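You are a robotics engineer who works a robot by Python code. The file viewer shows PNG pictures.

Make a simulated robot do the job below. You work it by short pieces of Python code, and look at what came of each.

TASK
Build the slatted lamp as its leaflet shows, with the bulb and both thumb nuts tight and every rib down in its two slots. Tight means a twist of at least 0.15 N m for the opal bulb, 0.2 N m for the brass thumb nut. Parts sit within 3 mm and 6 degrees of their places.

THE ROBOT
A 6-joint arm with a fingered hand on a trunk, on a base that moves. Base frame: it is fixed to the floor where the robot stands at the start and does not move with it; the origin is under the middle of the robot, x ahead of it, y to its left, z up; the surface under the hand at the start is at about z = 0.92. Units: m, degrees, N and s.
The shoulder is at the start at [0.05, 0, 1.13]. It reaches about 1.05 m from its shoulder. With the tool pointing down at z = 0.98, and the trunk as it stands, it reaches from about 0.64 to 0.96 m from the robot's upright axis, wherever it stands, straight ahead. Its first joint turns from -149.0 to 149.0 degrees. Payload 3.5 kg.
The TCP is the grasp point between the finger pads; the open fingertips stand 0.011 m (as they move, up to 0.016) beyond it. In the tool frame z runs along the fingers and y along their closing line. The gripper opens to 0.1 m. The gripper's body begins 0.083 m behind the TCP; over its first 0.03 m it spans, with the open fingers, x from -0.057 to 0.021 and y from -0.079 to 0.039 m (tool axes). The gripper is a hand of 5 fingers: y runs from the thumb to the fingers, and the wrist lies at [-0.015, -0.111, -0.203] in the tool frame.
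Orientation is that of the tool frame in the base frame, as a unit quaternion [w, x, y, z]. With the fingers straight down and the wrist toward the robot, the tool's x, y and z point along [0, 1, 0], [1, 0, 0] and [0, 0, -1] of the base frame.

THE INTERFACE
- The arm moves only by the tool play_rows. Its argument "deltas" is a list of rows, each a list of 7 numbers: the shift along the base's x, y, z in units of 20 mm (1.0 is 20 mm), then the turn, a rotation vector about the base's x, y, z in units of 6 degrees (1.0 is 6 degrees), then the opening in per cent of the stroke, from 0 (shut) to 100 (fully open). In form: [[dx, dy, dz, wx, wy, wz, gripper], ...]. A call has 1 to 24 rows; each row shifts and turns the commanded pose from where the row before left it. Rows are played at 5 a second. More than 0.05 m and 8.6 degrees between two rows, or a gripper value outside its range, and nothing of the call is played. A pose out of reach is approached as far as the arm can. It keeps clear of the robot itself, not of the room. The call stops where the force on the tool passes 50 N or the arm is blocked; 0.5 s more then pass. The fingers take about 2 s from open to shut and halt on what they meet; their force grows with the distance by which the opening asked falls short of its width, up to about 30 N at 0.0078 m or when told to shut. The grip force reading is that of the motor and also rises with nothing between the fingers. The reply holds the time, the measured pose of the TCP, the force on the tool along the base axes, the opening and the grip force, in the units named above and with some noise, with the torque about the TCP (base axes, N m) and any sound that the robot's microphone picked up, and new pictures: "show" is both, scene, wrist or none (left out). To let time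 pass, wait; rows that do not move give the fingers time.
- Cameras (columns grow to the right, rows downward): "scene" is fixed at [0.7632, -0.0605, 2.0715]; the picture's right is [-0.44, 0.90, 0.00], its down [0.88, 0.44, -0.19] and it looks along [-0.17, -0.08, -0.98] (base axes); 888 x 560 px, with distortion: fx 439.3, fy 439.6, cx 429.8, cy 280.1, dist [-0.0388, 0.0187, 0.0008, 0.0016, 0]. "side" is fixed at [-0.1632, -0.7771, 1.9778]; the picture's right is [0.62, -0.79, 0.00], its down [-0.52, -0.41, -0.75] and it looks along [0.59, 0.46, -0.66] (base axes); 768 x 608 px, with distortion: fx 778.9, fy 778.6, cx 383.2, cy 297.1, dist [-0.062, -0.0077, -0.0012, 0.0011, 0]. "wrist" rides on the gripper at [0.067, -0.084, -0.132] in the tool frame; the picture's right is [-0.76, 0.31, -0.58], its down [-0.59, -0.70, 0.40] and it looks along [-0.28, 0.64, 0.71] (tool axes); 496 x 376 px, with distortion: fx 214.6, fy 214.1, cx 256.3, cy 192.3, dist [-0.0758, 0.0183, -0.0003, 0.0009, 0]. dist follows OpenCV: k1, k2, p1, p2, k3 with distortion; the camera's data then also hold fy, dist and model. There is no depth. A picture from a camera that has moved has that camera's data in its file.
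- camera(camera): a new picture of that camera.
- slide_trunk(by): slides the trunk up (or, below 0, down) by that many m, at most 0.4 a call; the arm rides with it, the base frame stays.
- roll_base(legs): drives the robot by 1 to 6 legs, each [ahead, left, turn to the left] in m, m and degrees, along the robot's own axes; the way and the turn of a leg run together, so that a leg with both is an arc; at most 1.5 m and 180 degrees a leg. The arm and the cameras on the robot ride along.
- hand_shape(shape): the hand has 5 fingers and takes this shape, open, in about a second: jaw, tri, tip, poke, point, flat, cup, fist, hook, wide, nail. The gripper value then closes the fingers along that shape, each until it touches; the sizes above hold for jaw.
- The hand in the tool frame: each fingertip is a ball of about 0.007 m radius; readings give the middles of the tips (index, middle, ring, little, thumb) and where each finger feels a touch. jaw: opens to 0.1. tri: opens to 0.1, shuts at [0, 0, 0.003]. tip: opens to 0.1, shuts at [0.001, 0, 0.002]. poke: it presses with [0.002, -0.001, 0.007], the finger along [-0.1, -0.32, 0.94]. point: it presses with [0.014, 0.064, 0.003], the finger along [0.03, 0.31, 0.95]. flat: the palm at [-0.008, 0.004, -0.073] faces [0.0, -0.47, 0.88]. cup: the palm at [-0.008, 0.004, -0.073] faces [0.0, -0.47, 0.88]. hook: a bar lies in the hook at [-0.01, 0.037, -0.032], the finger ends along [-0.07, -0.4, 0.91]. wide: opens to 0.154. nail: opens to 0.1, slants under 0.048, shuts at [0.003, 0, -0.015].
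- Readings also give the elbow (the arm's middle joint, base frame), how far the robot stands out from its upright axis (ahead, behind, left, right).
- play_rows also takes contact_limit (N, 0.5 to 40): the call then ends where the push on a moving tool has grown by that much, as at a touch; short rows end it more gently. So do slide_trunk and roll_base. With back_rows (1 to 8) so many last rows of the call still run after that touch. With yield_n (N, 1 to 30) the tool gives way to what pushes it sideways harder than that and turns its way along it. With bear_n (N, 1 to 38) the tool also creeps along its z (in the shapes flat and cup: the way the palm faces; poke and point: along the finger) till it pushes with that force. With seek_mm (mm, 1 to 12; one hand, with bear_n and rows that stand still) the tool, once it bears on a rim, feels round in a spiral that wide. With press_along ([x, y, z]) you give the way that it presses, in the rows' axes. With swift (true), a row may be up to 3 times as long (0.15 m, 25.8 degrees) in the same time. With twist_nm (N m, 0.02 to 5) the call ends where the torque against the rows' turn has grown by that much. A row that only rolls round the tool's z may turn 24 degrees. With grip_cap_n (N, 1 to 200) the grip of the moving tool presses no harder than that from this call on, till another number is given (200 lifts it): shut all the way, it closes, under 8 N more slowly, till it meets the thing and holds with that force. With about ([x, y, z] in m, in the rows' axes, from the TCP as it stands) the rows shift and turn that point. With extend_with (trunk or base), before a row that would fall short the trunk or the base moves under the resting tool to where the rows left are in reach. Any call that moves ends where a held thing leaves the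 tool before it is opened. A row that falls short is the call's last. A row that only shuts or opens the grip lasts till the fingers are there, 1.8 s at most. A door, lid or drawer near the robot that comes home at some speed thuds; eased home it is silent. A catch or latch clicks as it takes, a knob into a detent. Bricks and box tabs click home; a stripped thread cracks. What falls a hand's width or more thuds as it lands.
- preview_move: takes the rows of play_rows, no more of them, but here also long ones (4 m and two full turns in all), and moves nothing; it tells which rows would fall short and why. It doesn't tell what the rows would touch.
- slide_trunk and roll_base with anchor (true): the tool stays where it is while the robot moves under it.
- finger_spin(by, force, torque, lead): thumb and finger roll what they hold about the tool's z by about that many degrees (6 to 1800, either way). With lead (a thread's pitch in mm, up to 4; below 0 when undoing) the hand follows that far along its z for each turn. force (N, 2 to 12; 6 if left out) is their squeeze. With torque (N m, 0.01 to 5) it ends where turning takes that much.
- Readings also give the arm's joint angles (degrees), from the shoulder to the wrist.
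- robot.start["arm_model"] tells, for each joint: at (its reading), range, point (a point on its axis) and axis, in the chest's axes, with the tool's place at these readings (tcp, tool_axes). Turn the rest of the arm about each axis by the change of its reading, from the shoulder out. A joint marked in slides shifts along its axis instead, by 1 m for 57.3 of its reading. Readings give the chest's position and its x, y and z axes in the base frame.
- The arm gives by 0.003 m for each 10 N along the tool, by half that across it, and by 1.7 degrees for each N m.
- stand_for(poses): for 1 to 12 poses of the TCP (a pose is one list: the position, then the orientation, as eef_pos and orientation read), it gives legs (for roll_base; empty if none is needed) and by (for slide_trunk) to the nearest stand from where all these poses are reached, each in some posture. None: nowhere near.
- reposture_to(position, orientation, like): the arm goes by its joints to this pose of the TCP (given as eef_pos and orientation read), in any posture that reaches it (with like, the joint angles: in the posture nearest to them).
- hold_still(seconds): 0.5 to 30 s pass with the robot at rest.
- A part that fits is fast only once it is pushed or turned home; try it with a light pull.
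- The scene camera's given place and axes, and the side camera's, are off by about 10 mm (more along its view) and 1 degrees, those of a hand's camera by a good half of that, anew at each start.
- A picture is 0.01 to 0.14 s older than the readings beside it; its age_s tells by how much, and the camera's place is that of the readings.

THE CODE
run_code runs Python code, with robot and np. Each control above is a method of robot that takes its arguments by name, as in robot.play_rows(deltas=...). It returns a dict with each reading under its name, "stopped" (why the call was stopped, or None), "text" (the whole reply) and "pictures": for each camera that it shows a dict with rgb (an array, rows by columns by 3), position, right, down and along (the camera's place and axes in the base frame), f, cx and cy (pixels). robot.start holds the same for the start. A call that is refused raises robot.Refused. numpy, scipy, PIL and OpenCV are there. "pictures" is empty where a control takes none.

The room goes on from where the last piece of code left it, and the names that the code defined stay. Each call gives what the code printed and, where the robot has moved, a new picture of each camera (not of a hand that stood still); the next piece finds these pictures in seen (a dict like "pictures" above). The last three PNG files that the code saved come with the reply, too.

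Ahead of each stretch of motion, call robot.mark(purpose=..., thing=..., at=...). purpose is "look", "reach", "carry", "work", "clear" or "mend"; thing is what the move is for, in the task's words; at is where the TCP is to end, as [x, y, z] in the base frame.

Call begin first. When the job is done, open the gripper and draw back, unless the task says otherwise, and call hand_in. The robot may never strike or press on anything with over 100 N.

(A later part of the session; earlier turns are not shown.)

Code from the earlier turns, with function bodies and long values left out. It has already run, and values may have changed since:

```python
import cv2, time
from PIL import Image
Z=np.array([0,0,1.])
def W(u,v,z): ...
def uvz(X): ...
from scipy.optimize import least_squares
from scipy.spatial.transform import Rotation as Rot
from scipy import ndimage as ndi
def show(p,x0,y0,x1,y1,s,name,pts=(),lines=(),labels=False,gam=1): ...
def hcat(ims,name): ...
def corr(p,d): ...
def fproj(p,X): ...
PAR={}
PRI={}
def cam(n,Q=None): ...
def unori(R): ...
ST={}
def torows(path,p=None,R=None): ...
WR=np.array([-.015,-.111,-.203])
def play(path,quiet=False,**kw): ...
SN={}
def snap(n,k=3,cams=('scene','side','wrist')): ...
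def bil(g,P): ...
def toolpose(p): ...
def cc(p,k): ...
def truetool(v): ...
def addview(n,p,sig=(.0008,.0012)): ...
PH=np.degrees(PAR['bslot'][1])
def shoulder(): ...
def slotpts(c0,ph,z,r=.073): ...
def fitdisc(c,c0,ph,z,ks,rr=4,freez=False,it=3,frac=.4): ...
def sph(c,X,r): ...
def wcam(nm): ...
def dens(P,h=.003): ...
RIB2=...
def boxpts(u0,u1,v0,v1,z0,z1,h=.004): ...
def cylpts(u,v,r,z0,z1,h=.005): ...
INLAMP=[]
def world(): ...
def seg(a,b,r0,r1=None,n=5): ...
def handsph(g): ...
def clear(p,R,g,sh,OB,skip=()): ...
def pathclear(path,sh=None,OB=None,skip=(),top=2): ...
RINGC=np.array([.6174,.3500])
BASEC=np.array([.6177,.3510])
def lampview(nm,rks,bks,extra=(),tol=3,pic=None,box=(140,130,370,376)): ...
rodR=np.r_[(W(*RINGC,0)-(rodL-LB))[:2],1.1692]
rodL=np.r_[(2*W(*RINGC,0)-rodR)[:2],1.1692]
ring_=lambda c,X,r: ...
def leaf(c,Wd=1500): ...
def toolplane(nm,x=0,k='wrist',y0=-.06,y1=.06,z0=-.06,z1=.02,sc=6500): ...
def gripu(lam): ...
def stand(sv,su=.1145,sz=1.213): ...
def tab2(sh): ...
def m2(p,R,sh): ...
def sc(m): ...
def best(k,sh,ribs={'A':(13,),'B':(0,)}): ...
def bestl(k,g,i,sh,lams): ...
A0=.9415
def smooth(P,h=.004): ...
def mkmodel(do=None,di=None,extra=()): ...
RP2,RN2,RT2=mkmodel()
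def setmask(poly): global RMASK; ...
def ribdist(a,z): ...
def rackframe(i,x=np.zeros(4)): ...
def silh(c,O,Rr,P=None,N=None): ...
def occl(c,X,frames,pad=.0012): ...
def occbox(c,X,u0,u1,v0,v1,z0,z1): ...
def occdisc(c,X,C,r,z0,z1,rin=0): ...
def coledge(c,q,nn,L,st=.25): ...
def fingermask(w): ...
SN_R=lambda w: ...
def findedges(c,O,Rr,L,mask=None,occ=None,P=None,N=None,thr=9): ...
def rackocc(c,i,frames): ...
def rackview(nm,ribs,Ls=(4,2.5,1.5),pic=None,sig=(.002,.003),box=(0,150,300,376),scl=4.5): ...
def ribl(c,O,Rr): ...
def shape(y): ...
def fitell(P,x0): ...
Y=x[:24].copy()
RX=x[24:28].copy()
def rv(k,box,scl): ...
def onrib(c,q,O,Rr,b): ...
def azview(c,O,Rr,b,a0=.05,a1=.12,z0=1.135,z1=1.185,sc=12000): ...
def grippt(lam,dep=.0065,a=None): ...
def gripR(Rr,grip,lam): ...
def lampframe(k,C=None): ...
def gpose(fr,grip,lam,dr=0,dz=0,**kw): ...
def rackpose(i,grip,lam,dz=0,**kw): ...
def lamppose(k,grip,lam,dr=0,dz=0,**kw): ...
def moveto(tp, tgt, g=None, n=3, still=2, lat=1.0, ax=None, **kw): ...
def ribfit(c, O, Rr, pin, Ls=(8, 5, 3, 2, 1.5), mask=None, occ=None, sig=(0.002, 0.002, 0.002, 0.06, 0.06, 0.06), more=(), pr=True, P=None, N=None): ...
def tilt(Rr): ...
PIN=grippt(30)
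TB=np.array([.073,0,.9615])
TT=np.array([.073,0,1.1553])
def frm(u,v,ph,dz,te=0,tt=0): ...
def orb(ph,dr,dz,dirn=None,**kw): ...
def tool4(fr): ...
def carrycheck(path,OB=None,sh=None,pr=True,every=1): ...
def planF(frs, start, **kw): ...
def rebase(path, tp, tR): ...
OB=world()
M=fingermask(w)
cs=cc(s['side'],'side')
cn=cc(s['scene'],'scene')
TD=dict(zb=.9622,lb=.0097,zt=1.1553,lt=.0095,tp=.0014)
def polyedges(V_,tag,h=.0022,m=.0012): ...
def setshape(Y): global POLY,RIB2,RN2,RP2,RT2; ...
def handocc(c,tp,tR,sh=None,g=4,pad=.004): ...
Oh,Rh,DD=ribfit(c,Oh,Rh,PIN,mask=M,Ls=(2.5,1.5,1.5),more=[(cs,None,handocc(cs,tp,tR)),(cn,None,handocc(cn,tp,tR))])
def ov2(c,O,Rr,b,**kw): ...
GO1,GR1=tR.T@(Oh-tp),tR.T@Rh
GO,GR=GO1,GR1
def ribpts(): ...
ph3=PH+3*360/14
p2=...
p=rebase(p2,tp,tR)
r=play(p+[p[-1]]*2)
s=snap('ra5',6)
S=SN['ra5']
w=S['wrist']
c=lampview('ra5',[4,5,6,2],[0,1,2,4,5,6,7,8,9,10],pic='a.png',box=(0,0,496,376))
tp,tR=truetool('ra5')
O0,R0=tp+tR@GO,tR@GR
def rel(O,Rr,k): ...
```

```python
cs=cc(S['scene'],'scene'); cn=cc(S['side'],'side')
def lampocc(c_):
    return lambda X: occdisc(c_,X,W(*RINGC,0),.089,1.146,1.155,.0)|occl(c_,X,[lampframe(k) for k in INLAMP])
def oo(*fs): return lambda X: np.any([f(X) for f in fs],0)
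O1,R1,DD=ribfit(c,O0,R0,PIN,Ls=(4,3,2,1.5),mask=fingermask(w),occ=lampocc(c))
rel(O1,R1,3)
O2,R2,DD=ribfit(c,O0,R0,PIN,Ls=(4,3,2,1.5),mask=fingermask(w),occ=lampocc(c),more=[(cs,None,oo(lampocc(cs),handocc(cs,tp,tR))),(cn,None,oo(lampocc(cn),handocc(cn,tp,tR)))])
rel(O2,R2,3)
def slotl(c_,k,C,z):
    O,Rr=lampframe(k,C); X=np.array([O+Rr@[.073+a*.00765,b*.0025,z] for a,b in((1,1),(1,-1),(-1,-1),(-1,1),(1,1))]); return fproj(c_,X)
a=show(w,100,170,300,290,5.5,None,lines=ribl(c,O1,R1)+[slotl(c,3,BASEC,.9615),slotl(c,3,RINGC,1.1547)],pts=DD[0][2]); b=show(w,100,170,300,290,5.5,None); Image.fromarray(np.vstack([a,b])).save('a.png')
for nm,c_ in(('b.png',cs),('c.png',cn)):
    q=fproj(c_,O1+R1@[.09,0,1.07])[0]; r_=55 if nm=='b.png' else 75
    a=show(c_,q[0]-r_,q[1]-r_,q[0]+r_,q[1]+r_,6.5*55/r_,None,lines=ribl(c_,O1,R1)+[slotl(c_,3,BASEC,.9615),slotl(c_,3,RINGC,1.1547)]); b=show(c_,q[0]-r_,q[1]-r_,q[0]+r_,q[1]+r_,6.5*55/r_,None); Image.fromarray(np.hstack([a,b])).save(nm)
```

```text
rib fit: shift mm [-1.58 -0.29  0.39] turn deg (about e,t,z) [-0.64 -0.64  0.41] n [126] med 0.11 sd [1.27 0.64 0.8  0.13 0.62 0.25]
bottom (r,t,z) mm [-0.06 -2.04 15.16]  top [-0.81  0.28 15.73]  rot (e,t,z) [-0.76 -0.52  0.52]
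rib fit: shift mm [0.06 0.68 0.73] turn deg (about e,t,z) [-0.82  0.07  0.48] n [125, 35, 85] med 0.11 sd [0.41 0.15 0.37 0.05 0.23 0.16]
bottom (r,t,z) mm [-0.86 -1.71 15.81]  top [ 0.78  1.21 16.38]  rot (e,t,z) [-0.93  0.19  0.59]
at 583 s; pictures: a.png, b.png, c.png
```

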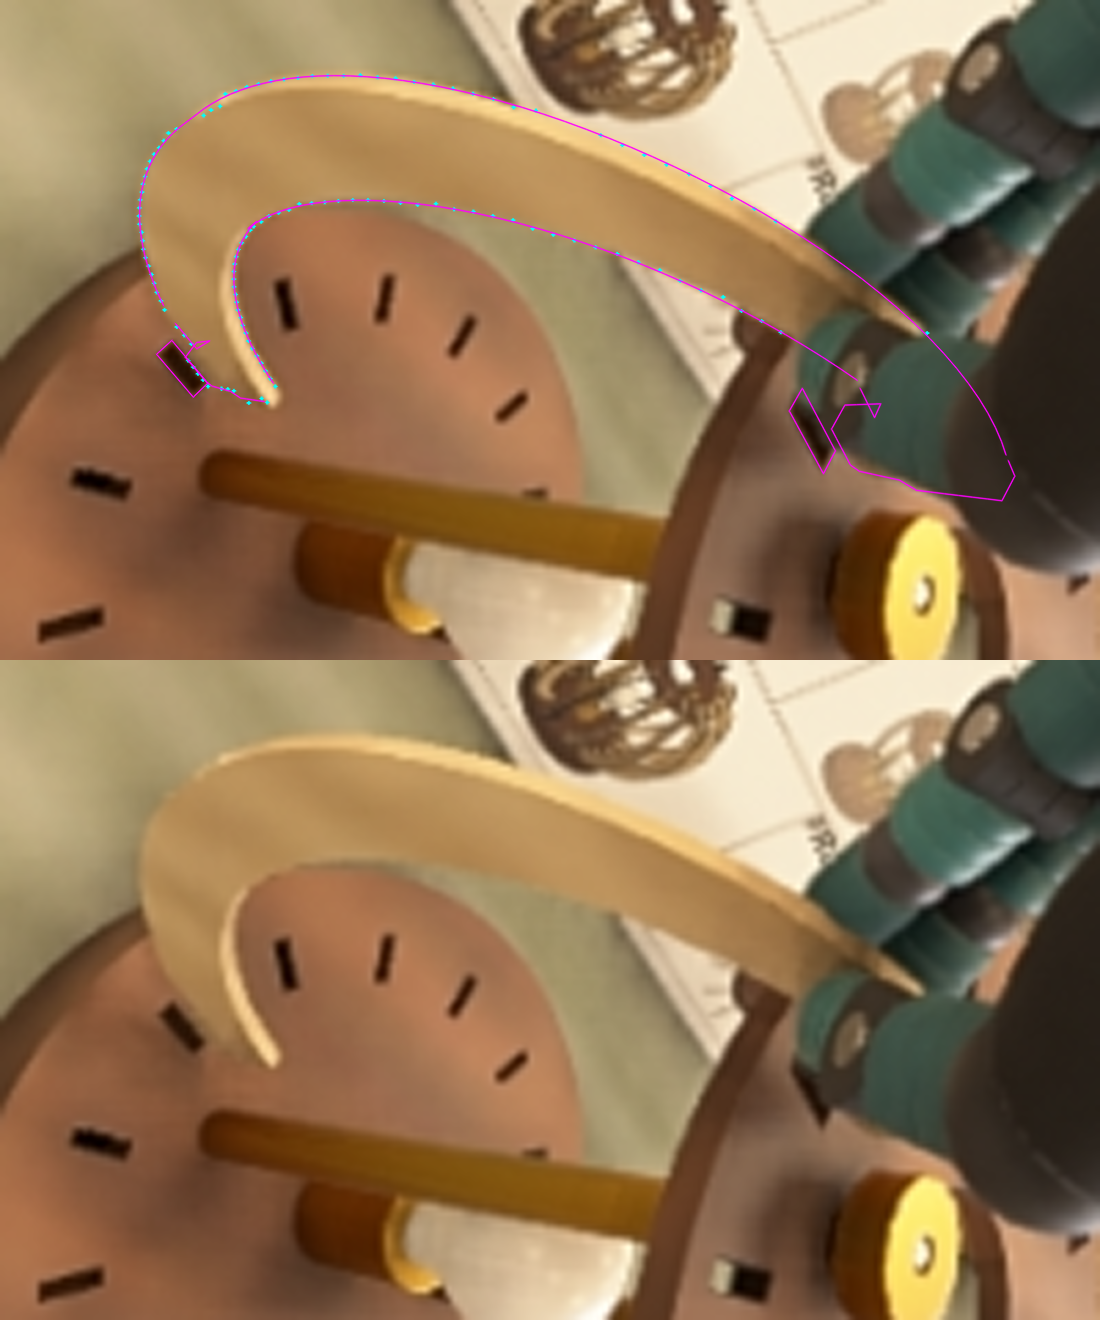

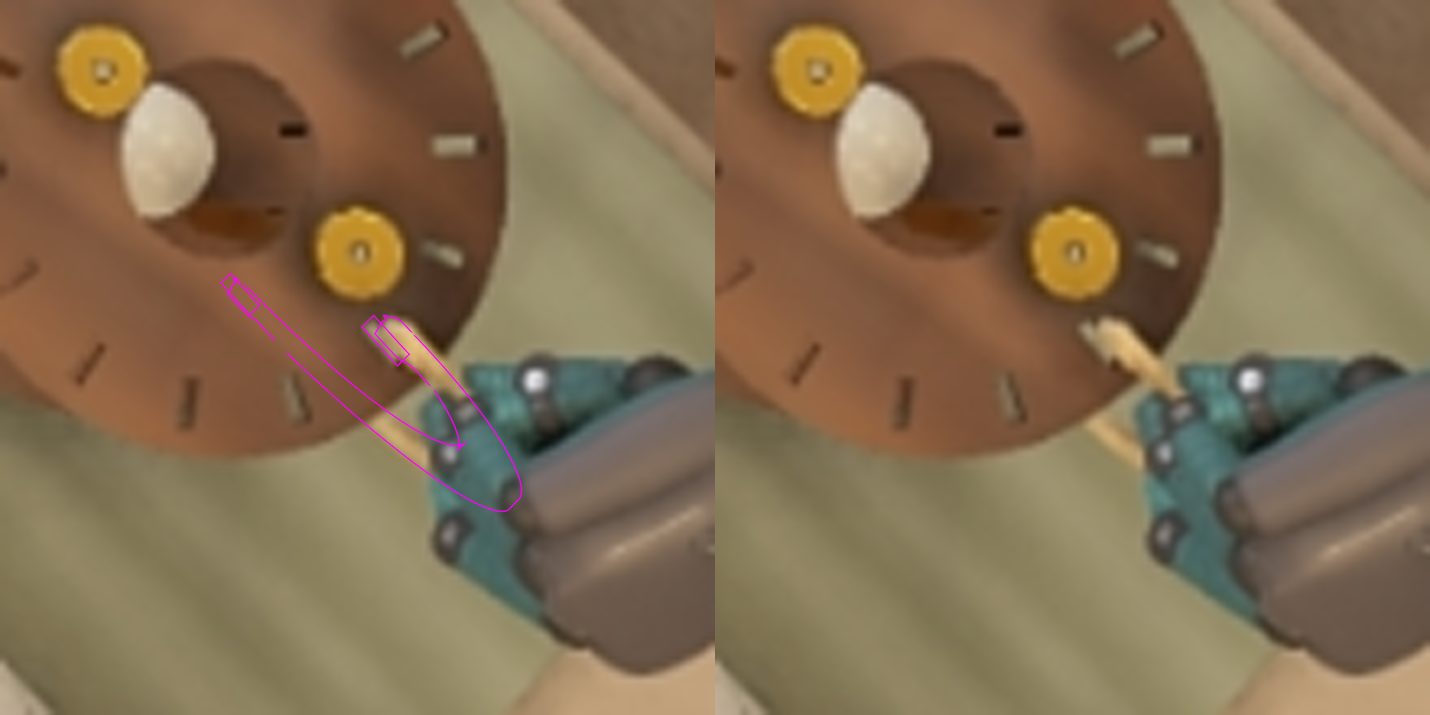

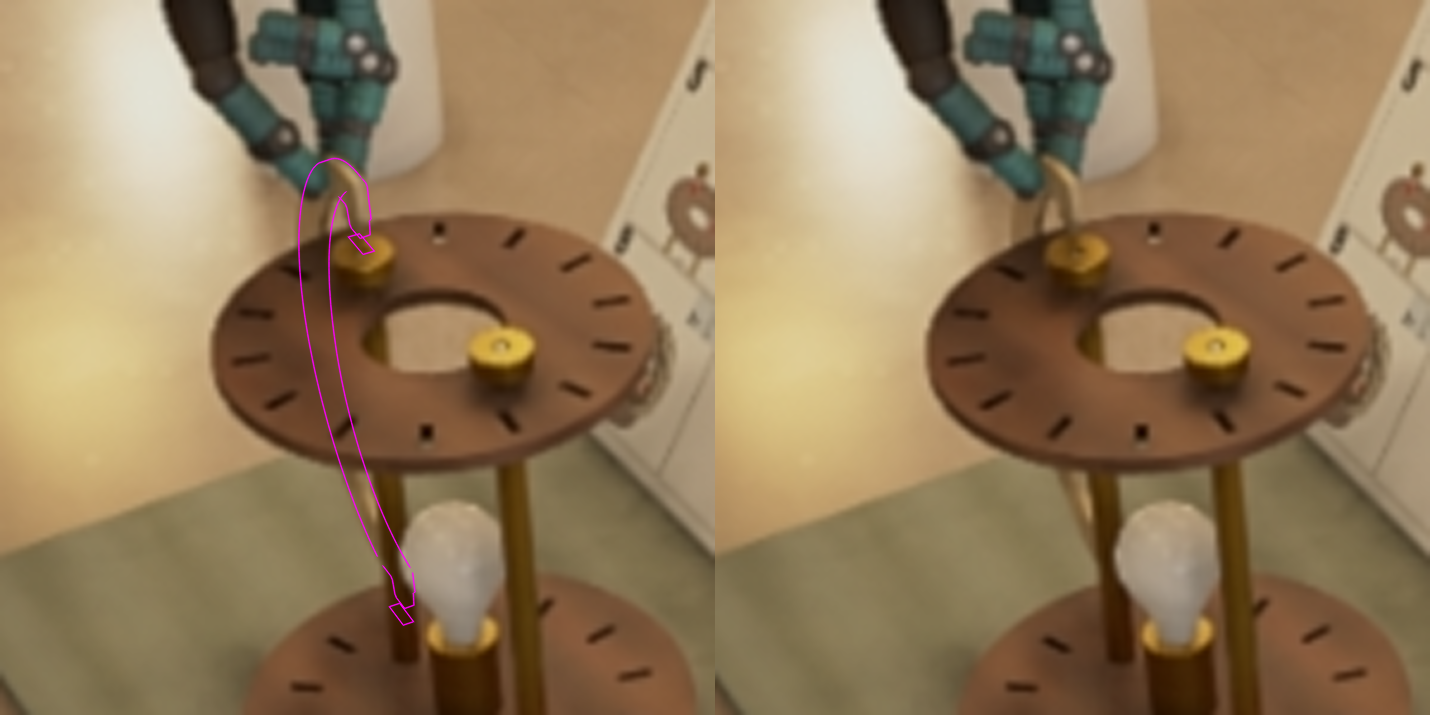

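```python
def circ_edges(c_,C,r,z0,z1,L=2,occ=None,inner=False,n=90):
    a=np.linspace(0,2*np.pi,n,endpoint=False); e=np.array([W(np.cos(x),np.sin(x),0) for x in a]); X=W(C[0],C[1],0)+e*r
    near=((c_['position']-X)*e).sum(1)>0
    X=X+np.outer(np.where(near,z0,z1),Z); q=fproj(c_,X); tg=fproj(c_,X+np.cross(Z,e)*.001)-q; nn=np.c_[-tg[:,1],tg[:,0]]; nn/=np.linalg.norm(nn,axis=1)[:,None]
    H,Wd=c_['rgb'].shape[:2]; ok=(q[:,0]>6)&(q[:,0]<Wd-7)&(q[:,1]>6)&(q[:,1]<H-7)&((X-c_['position'])@c_['along']>.03)
    if occ is not None: ok&=~occ(X)
    E,st=coledge(c_,q[ok],nn[ok],L); g=st>12
    return X[ok][g],E[g],nn[ok][g]
for nm,c_ in(('scene',cs),('side',cn)):
    X,E,nn=circ_edges(c_,RINGC,.0875,1.1467,1.1547,occ=handocc(c_,tp,tR)); q=fproj(c_,X); q0=q.mean(0)
    sg=np.sign(((q-q0)*nn).sum(1))
    so=least_squares(lambda y:((q+y[:2]-E)*nn).sum(1)+y[2]*sg,np.zeros(3),loss='cauchy',f_scale=.2); print(nm,len(X),'shift px',so.x.round(2),'med',np.median(np.abs(so.fun)).round(2))
x,b=fitdisc(cn,RINGC,PH,1.1547,[0,1,2,4,5,6,7,8,9,10,11,12,13]); print((b-fproj(cn,slotpts(RINGC,PH,1.1547))[[0,1,2,4,5,6,7,8,9,10,11,12,13]]).mean(0))
x,b=fitdisc(cn,BASEC,PH,.9615,[1,4,5,6,7,8,9,10,11,12,13]); print((b-fproj(cn,slotpts(BASEC,PH,.9615))[[1,4,5,6,7,8,9,10,11,12,13]]).mean(0))
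print(RINGC,BASEC)
X,E,nn=circ_edges(c,RINGC,.0875,1.1467,1.1547,L=3); q=fproj(c,X); print(((q-E)*nn).sum(1).round(1))
show(w,190,200,330,376,6,'a.png',pts=E,lines=[slotl(c,k,RINGC,1.1547) for k in range(14)]);
```

```text
scene 83 shift px [0.31 0.29 0.22] med 0.09
side 84 shift px [-0.3  -0.05 -0.12] med 0.07
disc [0.6171 0.3504 8.9674 1.1547] rms px 0.36
[-0.2801 -0.1903]
disc [0.6176 0.3509 9.1243 0.9615] rms px 0.34
[-0.1312  0.0457]
[0.6174 0.35  ] [0.6177 0.351 ]
[ 2.1 -0.9  2.4 -1.8  0.2 -1.3 -0.4 -0.7 -0.3  0.  -0.2 -0.2 -0.1 -0.4 -0.2 -2.7 -0.4 -0.1 -0.4 -0.1 -0.1 -0.2 -0.1 -0.1 -0.2 -0.3 -0.5  0.  -0.   0.2  0.2
  0.1  0.3  0.2  0.2  0.1  2.2 -0.1  0.7  2.6 -2.5 -0.4 -0.1 -0.2 -0.1  2.  -0.3]
at 583 s; pictures: a.png
```

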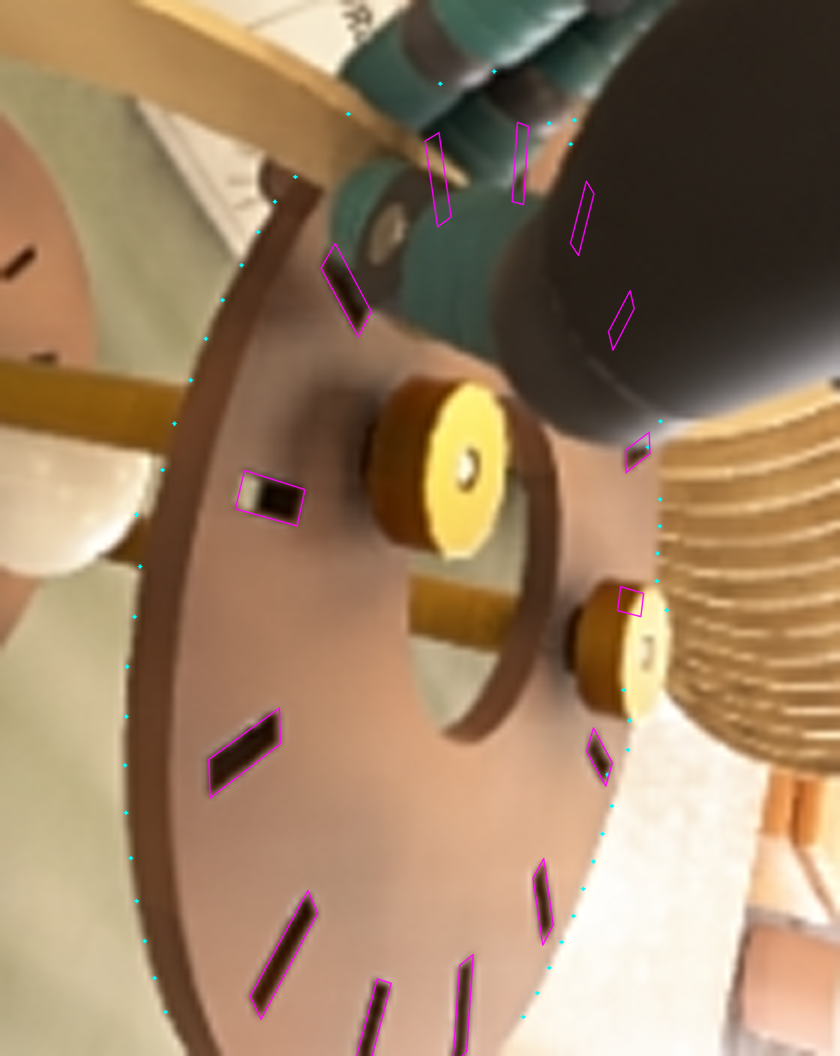

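```python
def shiftcam(c_,d):
    q=dict(c_); q['cx']=c_['cx']+d[0]; q['cy']=c_['cy']+d[1]; return q
def fixedcams(S,tp,tR,pr=True):
    out=[]
    for nm in('scene','side'):
        c_=cc(S[nm],nm); ho=handocc(c_,tp,tR); ro=lambda X:occl(c_,X,[lampframe(k) for k in INLAMP],pad=.004)
        X,E,nn=circ_edges(c_,RINGC,.0875,1.1467,1.1547,occ=oo(ho,ro)); q=fproj(c_,X); sg=np.sign(((q-q.mean(0))*nn).sum(1)); p0=LOC[nm]
        so=least_squares(lambda y:np.r_[((q+y[:2]-E)*nn).sum(1)+y[2]*sg,(y-p0)*.7],p0,loss='cauchy',f_scale=.2)
        if pr: print(nm,len(X),so.x.round(2),end='; ')
        out.append(shiftcam(c_,so.x[:2]))
    return out
LOC={'scene':np.array([.31,.29,.22]),'side':np.array([-.3,-.05,-.12])}
cs,cn=fixedcams(S,tp,tR); print(fproj(cs,W(*RINGC,1.15)),fproj(cc(S['scene'],'scene'),W(*RINGC,1.15)))
def rodocc(c_):
    def f(X):
        o=np.zeros(len(X),bool)
        for z in np.arange(.965,1.147,.006):
            for r_ in(rodL,rodR): o|=occdisc(c_,X,r_,.008,z,z+.003)
        for r_ in(rodL,rodR): o|=occdisc(c_,X,r_,.015,1.158,1.17)
        for z in np.arange(.97,1.07,.008): o|=occdisc(c_,X,W(*BASEC,0),.025,z,z+.004)
        return o
    return f
for more in ([(cs,None,oo(lampocc(cs),handocc(cs,tp,tR)))],[(cn,None,oo(lampocc(cn),rodocc(cn),handocc(cn,tp,tR)))],[(cs,None,oo(lampocc(cs),handocc(cs,tp,tR))),(cn,None,oo(lampocc(cn),rodocc(cn),handocc(cn,tp,tR)))]):
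    O2,R2,DD=ribfit(c,O0,R0,PIN,Ls=(4,3,2,1.5,1.5),mask=fingermask(w),occ=lampocc(c),more=more); rel(O2,R2,3)
ims=[]
for c_,d in((cs,DD[1]),(cn,DD[2])):
    q=fproj(c_,O2+R2@[.085,0,1.15])[0]; ims.append(show(c_,q[0]-20,q[1]-20,q[0]+20,q[1]+20,16,None,lines=ribl(c_,O2,R2)+[slotl(c_,k,RINGC,1.1547) for k in(2,3,4)],pts=d[2]))
hcat(ims,'a.png')
```

```text
scene 83 [0.31 0.29 0.22]; side 84 [-0.3  -0.05 -0.12]; [[528.7479 376.7749]] [[528.4375 376.485 ]]
rib fit: shift mm [-1.14  0.27  1.03] turn deg (about e,t,z) [-0.73 -0.53  0.42] n [125, 38] med 0.09 sd [0.61 0.29 0.51 0.07 0.32 0.19]
bottom (r,t,z) mm [ 0.03 -1.77 15.84]  top [-0.38  0.83 16.41]  rot (e,t,z) [-0.84 -0.42  0.54]
rib fit: shift mm [-0.81  0.37  0.95] turn deg (about e,t,z) [-0.75 -0.37  0.45] n [125, 53] med 0.09 sd [0.71 0.19 0.64 0.06 0.42 0.21]
bottom (r,t,z) mm [-0.21 -1.78 15.83]  top [-0.06  0.92 16.41]  rot (e,t,z) [-0.87 -0.25  0.56]
rib fit: shift mm [-0.97  0.4   1.12] turn deg (about e,t,z) [-0.75 -0.47  0.42] n [125, 38, 53] med 0.09 sd [0.45 0.15 0.39 0.05 0.26 0.16]
bottom (r,t,z) mm [-0.03 -1.73 15.97]  top [-0.21  0.96 16.54]  rot (e,t,z) [-0.87 -0.35  0.54]
at 583 s; pictures: a.png
```

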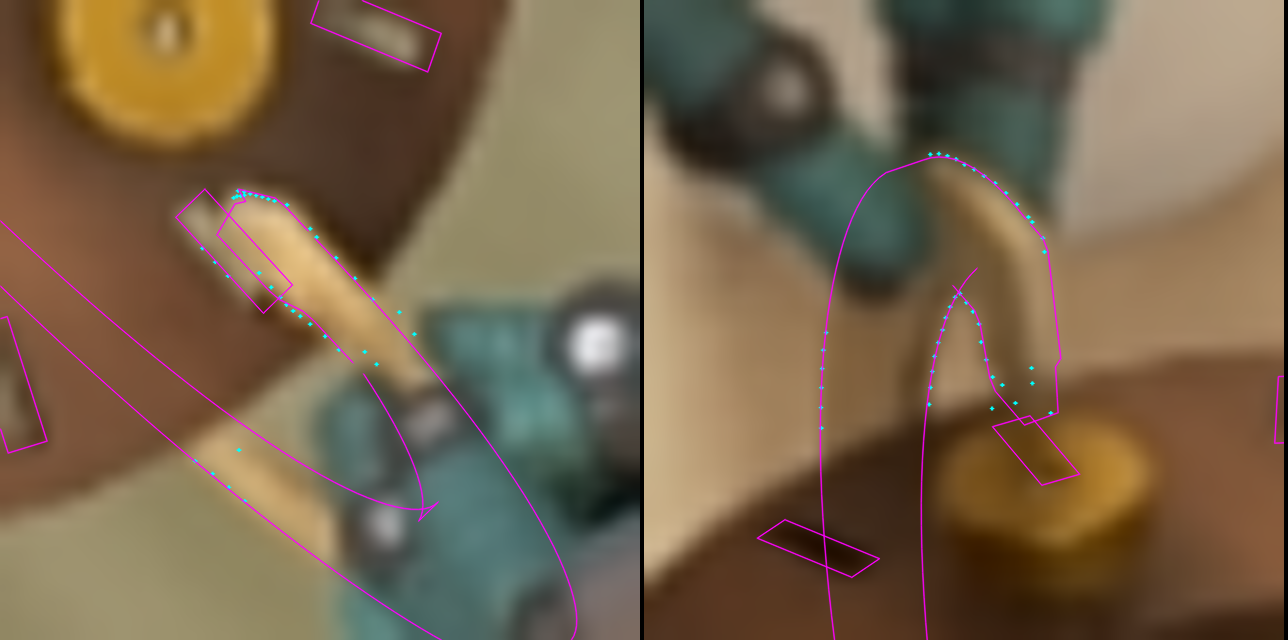

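```python
def seat(k,dz=0):
    Ft,Fb=lampframe(k,RINGC),lampframe(k,BASEC); t=Ft[0]+Ft[1]@TT; b=Fb[0]+Fb[1]@TB; z=(t-b)/np.linalg.norm(t-b); e=Ft[1][:,0]; e=e-z*(e@z); e/=np.linalg.norm(e); Rr=np.array([e,np.cross(z,e),z]).T
    return t+Z*dz-Rr@TT,Rr
def ribmove(cur,tgt,tp,gain=1.,n=2,still=2,g=0):
    # rows that take the held rib from its measured pose to tgt
    dR=Rot.from_matrix(tgt[1]@cur[1].T).as_rotvec(); pin=np.array([PIN[0],0,PIN[1]]); tl=cur[1].T@(tp-cur[0]); dp=tgt[0]+tgt[1]@tl-tp; c0,R0_=ST['cp'].copy(),ST['cR'].copy()
    p=[(c0+dp*(i+1)/n,Rot.from_rotvec(dR*gain*(i+1)/n).as_matrix()@R0_,g) for i in range(n)]; print('move mm',(uvz(dp)*1e3).round(1),'deg',np.degrees(uvz(dR)).round(2)); return p+[p[-1]]*still
def ribview(nm,k,O0=None,pic='a.png',pr=True,rks=None,sig=(.002,.002,.002,.06,.06,.06),Ls=(4,3,2,1.5,1.5)):
    global GO,GR
    S=SN[nm]; w=S['wrist']; free=[j for j in range(14) if j not in INLAMP and j!=k]
    c=lampview2(nm,k); tp,tR=truetool(nm); O0,R0=tp+tR@GO,tR@GR
    cs,cn=fixedcams(S,tp,tR,pr=False); M=fingermask(w)
    O,Rr,DD=ribfit(c,O0,R0,PIN,Ls=Ls,sig=sig,mask=M,occ=oo(lampocc(c),rodocc(c)),more=[(c_,None,oo(lampocc(c_),rodocc(c_),handocc(c_,tp,tR))) for c_ in(cs,cn)]); r_=rel(O,Rr,k)
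    if pic:
        ims=[]; q=fproj(c,O+np.array([[.073,0,.96],[.15,0,1.06],[.073,0,1.16]])@Rr.T); m=q.mean(0); h=max(np.abs(q-m).max()+15,70)
        ims.append(show(w,m[0]-h,m[1]-h,m[0]+h,m[1]+h,380/h,None,lines=ribl(c,O,Rr)+[slotl(c,k,BASEC,.9615),slotl(c,k,RINGC,1.1547)],pts=DD[0][2]))
        for c_,d,h in((cs,DD[1],45),(cn,DD[2],70)):
            q=fproj(c_,O+Rr@[.1,0,1.07])[0]; ims.append(show(c_,q[0]-h*.7,q[1]-h,q[0]+h*.7,q[1]+h,380/h,None,lines=ribl(c_,O,Rr)+[slotl(c_,k,RINGC,1.1547),slotl(c_,k,BASEC,.9615)],pts=d[2]))
        hcat(ims,pic)
    return (O,Rr),tp,tR
def lampview2(nm,k,pr=True):
    # the wrist camera from the lamp: slot middles, and the outlines of ring and base
    w=SN[nm]['wrist']; addview(nm,w,sig=(.0012,.003)); M=fingermask(w); x=np.zeros(6); ribs=[lampframe(j) for j in INLAMP]
    for L in(3,2,1.5):
        c=corr(w,PAR['wrist']+x); tp,tR=toolpose(c); held=[(tp+tR@GO,tR@GR)] if k is not None else []
        def hid(X,ring=True,pad=.003):
            q=fproj(c,X); o=(bil(M,np.clip(q,0,[493,373]))>.01)|occl(c,X,ribs+held,pad=pad)|rodocc(c)(X)
            return o|occdisc(c,X,W(*RINGC,0),.091,1.146,1.155) if ring else o
        it=[]
        for C,z,ring in((RINGC,1.1547,False),(BASEC,.9615,True)):
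            Xs=slotpts(C,PH,z)
            for j in range(14):
                if j in INLAMP: continue
                O,Rr=lampframe(j,C); cor=np.array([O+Rr@[.073+a*.009,b*.004,z] for a in(-1,1) for b in(-1,1)]); q=fproj(c,cor); d=(Xs[j]-c['position'])@c['along']
                if d<.04 or q.min()<3 or q[:,0].max()>492 or q[:,1].max()>372 or hid(cor,ring,.002).any(): continue
                v=Rr.T@(c['position']-Xs[j])
                if not ring and abs(v[1])/v[2]*.008<.0055 and abs(v[0])/v[2]*.008<.016: continue
                try: b=slotblob(w,fproj(c,np.array([O+Rr@[.073+a*.0105,b*.0055,z] for a,b in((1,1),(1,-1),(-1,-1),(-1,1))])))
                except Exception: continue
                qc=polycen(fproj(c,np.array([O+Rr@[.073+a*.00765,b*.0025,z] for a,b in((1,1),(1,-1),(-1,-1),(-1,1))])))-fproj(c,Xs[j])[0]
                if b is not None and np.linalg.norm(b-qc-fproj(c,Xs[j])[0])<L: it.append((Xs[j],b-qc,j+100*(not ring)))
        X,E,nn=circ_edges(c,RINGC,.0875,1.1467,1.1547,L=L+.5,occ=lambda X:hid(X,False))
        A=np.array([a for a,_,_ in it]).reshape(-1,3); B=np.array([b for _,b,_ in it]).reshape(-1,2)
        so=least_squares(lambda y:(lambda c_:np.r_[(fproj(c_,A)-B).ravel()/.2 if len(A) else [],((fproj(c_,X)-E)*nn).sum(1)/.6,y/PRI['d_'+nm][1]])(corr(w,PAR['wrist']+y)),x,x_scale=1e-3,loss='cauchy'); x=so.x
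    PAR['d_'+nm]=x; c=cam(nm)
    if pr: print(nm,'delta',(x*1e3).round(1),'slots',[j for _,_,j in it],'rms %.2f'%np.sqrt(np.mean((fproj(c,A)-B)**2)) if len(A) else '','ring pts',len(X),'med %.2f'%np.median(np.abs(((fproj(c,X)-E)*nn).sum(1))))
    return c
def polycen(q):
    x,y=q.T; cr=x*np.roll(y,-1)-np.roll(x,-1)*y; return np.array([((x+np.roll(x,-1))*cr).sum(),((y+np.roll(y,-1))*cr).sum()])/(3*cr.sum())
def slotblob(w,q):
    cq=q.mean(0); q=q+(q-cq)/np.linalg.norm(q-cq,axis=1)[:,None]*1.5; m=np.zeros(w['rgb'].shape[:2],np.uint8); cv2.fillPoly(m,[np.round(q*16).astype(np.int32)],1,shift=4); m=m>0
    g=(w['rgb'][...,0].astype(float)/255)**1.0; rim=ndi.binary_dilation(m)&~ndi.binary_erosion(m); bg=np.median(g[rim]); lo=g[m].min()
    if lo>bg*.75: return None
    wt=np.clip((bg*.9-g)/(bg*.9-lo),0,1)*m; yy,xx=np.nonzero(wt); return np.array([(xx*wt[yy,xx]).sum(),(yy*wt[yy,xx]).sum()])/wt.sum()
cur,tp,tR=ribview('ra5',3)
```

```text
ra5 delta [ 1.1 -0.5 -0.7 -4.9 -0.6  3.3] slots [105, 109, 0, 1, 2, 4, 5, 6, 7, 8, 9, 13] rms 0.15 ring pts 30 med 0.11
rib fit: shift mm [-0.78  0.45  1.  ] turn deg (about e,t,z) [-0.77 -0.36  0.4 ] n [123, 38, 54] med 0.10 sd [0.44 0.15 0.39 0.05 0.26 0.16]
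bottom (r,t,z) mm [-0.21 -1.62 16.01]  top [-0.15  0.96 16.58]  rot (e,t,z) [-0.84 -0.28  0.52]
at 583 s; pictures: a.png
```

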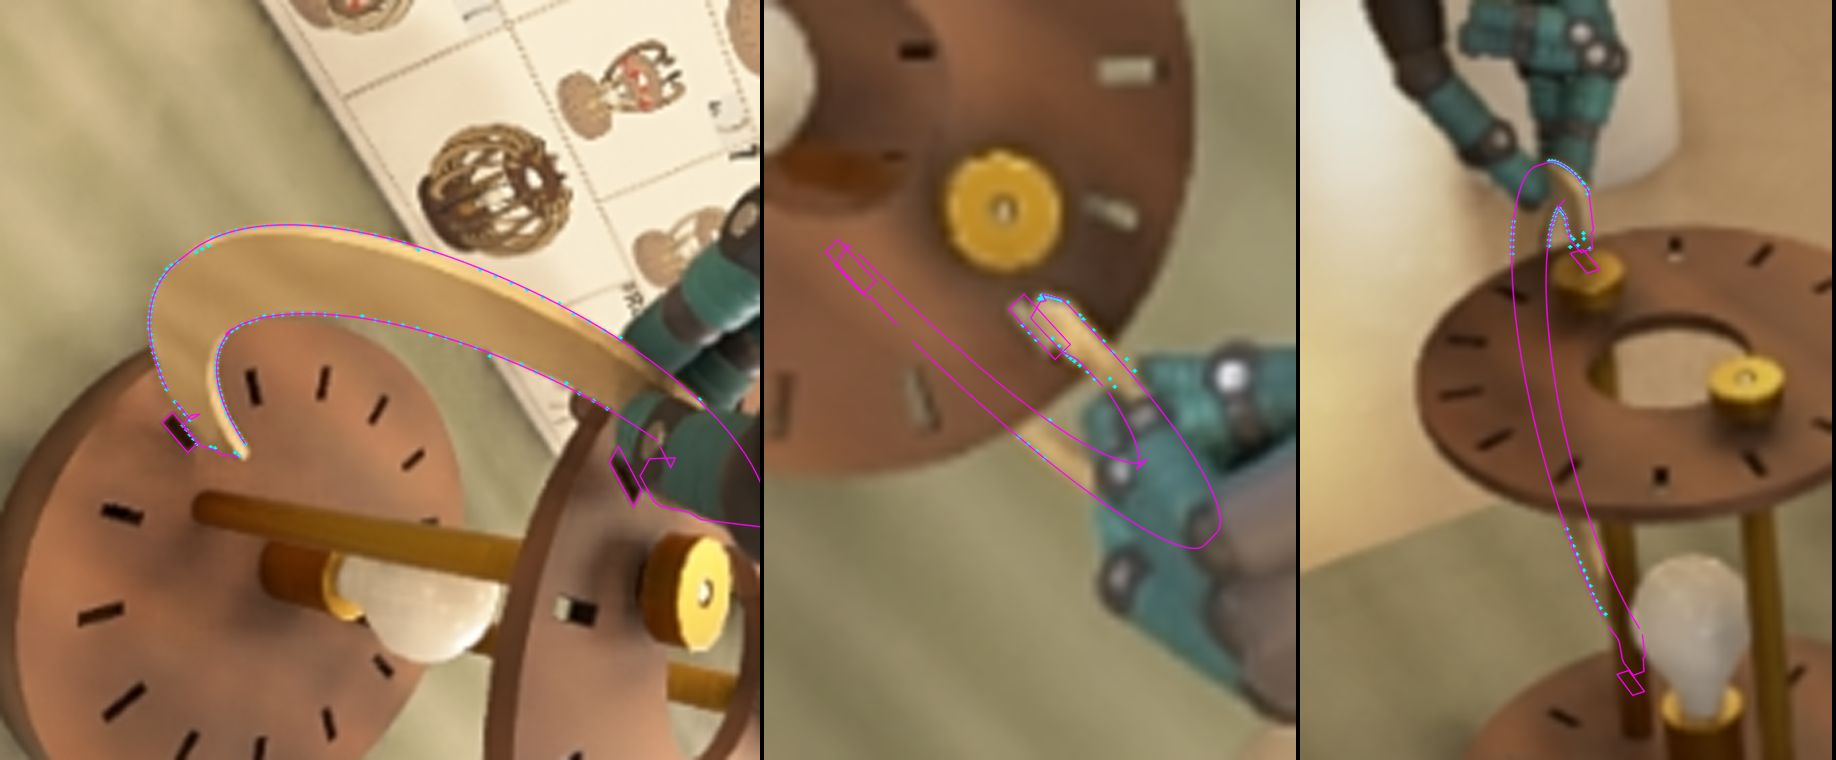

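```python
GO,GR=tR.T@(cur[0]-tp),tR.T@cur[1]
p=ribmove(cur,seat(3,.0115),tp,gain=1.)
robot.mark(purpose='carry',thing='rib',at=[float(a) for a in p[-1][0]-Z*.0115])
r=play(p); snap('ra6'); cur,tp,tR=ribview('ra6',3)
```

```text
move mm [ 1.3  0.1 -4.5] deg [ 0.07  0.76 -0.52]
t 584.2 uvz [0.6214 0.4482 1.1721] ori [  6.29  -2.08 -27.56] F [0.1 0.1 0.3] T [0.01 0.03 0.  ] w 0.0008 gf 12.2 q [-36.0, 104.2, 0.0, 9.2, -43.2, -95.1, 32.3]  
  > mean force: [-0.26, -0.08, -0.76]
  > touch: [[0.009, 0.0041, 0.0026], [-0.0065, 0.0017, 0.0022], -, -, [-0.0001, -0.0006, 0.0035]]
  > joints allow a turn about the tool's z of: [40.0, -80.0]
   err mm [-0.5  0.8 -1.4]
ra6 delta [ 1.   0.7 -0.6 -5.3 -0.7  1.7] slots [105, 109, 0, 1, 2, 4, 5, 6, 7, 8, 9, 13] rms 0.19 ring pts 28 med 0.08
rib fit: shift mm [-0.44 -0.09  0.21] turn deg (about e,t,z) [-0.02 -0.23  0.13] n [128, 35, 49] med 0.14 sd [0.41 0.16 0.35 0.05 0.23 0.17]
bottom (r,t,z) mm [-0.87 -1.05 10.87]  top [-1.18 -0.45 11.46]  rot (e,t,z) [-0.25 -0.39  0.14]
at 584 s; pictures: scene, wrist, side, a.png
```

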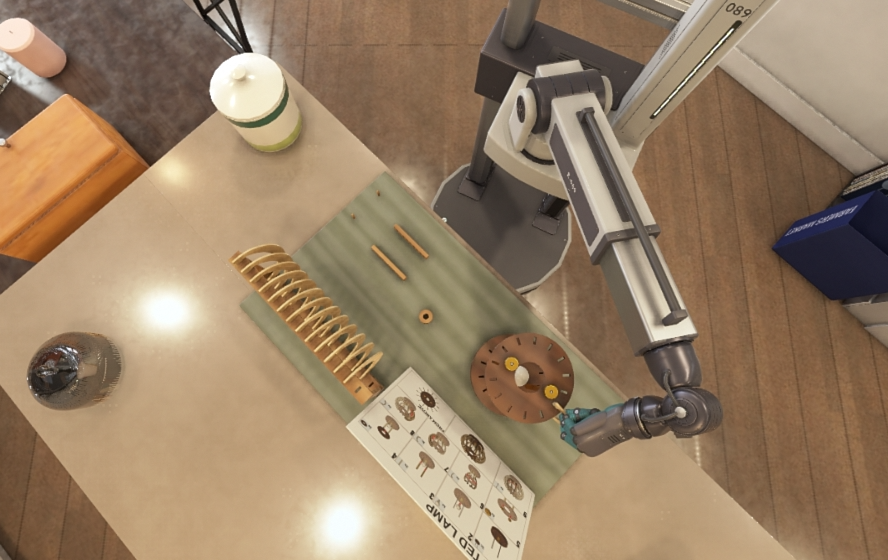

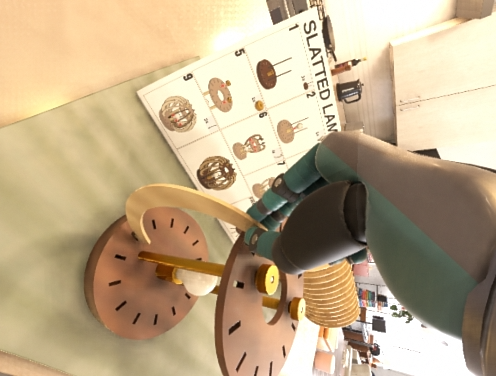

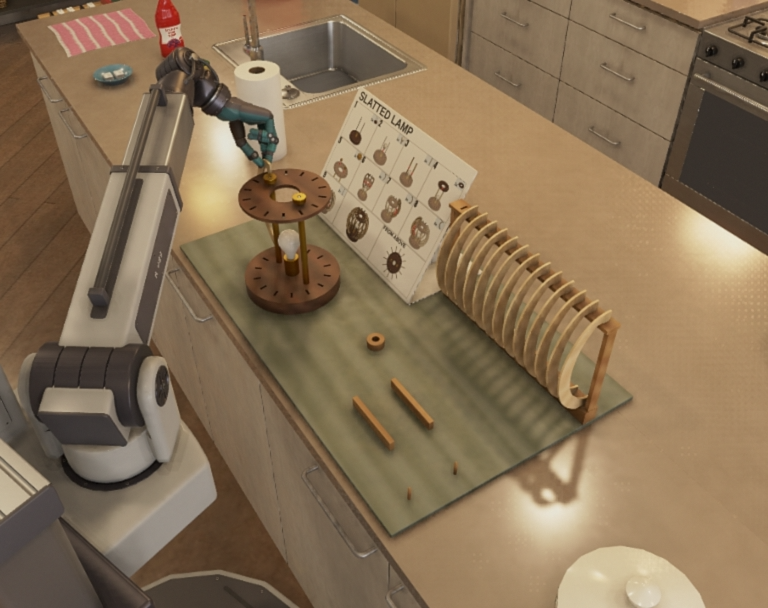

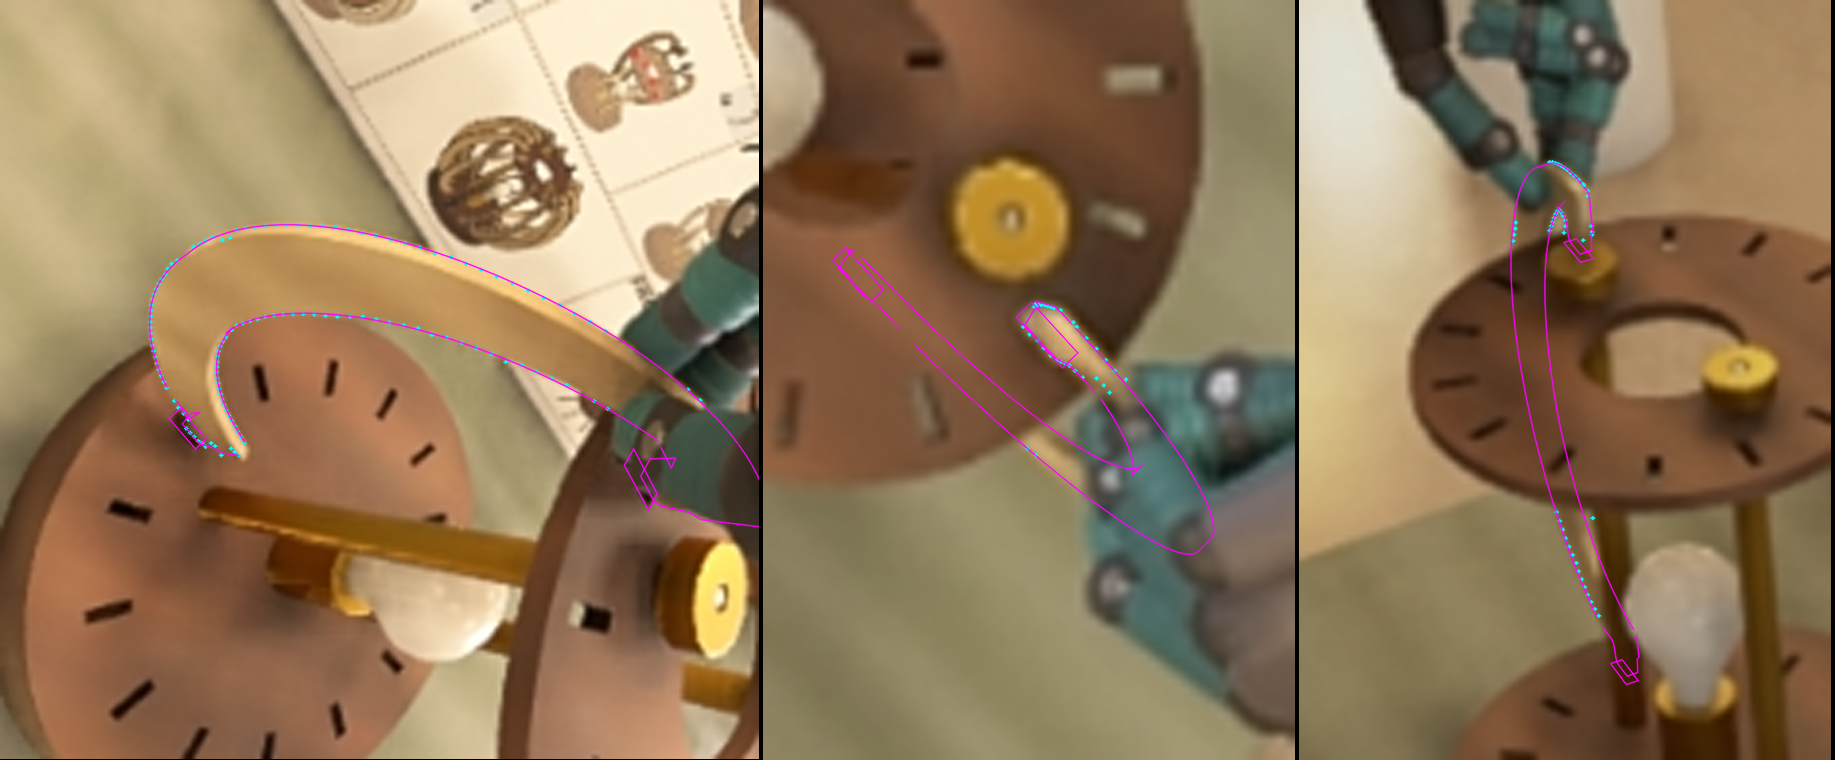

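```python
p=ribmove(cur,seat(3,.011),tp,n=1,still=1)
c0,Rc,_=p[-1]; p+=[(c0-Z*d,Rc,0) for d in(.002,.004,.0065,.009,.0115)]
r=play(p,contact_limit=2.5); snap('ra7'); cur,tp,tR=ribview('ra7',3)
```

```text
move mm [-0.3  1.2  0.1] deg [-0.08  0.18 -0.14]
t 585.9 uvz [0.6218 0.4495 1.1701] ori [  6.46  -2.39 -27.34] F [ 0.6 -0.2  0.6] T [-0.   -0.02  0.01] w 0.0011 gf 12.2 q [-36.0, 104.0, 0.0, 9.1, -42.8, -95.0, 32.6] STOP: stopped in row 6: the force on the tool changed by as much as was asked; the commanded pose now lies on the row's line, as far along as the tool got
  > touch: [[0.0095, 0.0038, 0.0027], [-0.0094, 0.0013, 0.0031], -, -, [-0.0006, -0.0008, 0.0033]]
  > joints allow a turn about the tool's z of: [40.0, -80.0]
  > stopped in row 6: the force on the tool changed by as much as was asked; the commanded pose now lies on the row's line, as far along as the tool got
   err mm [0.2 0.8 8. ]
ra7 delta [ 1.4  0.3  0.7 -1.7  0.6  1.3] slots [105, 109, 0, 1, 2, 4, 5, 6, 7, 8, 9, 13] rms 0.15 ring pts 32 med 0.12
rib fit: shift mm [-0.56 -0.13  0.55] turn deg (about e,t,z) [-1.55  2.26  0.43] n [127, 36, 41] med 0.11 sd [0.46 0.18 0.38 0.06 0.26 0.17]
bottom (r,t,z) mm [-7.35 -4.11  9.93]  top [-0.3   0.62 10.38]  rot (e,t,z) [-1.46  1.79  0.41]
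at 586 s; pictures: scene, wrist, side, a.png
```

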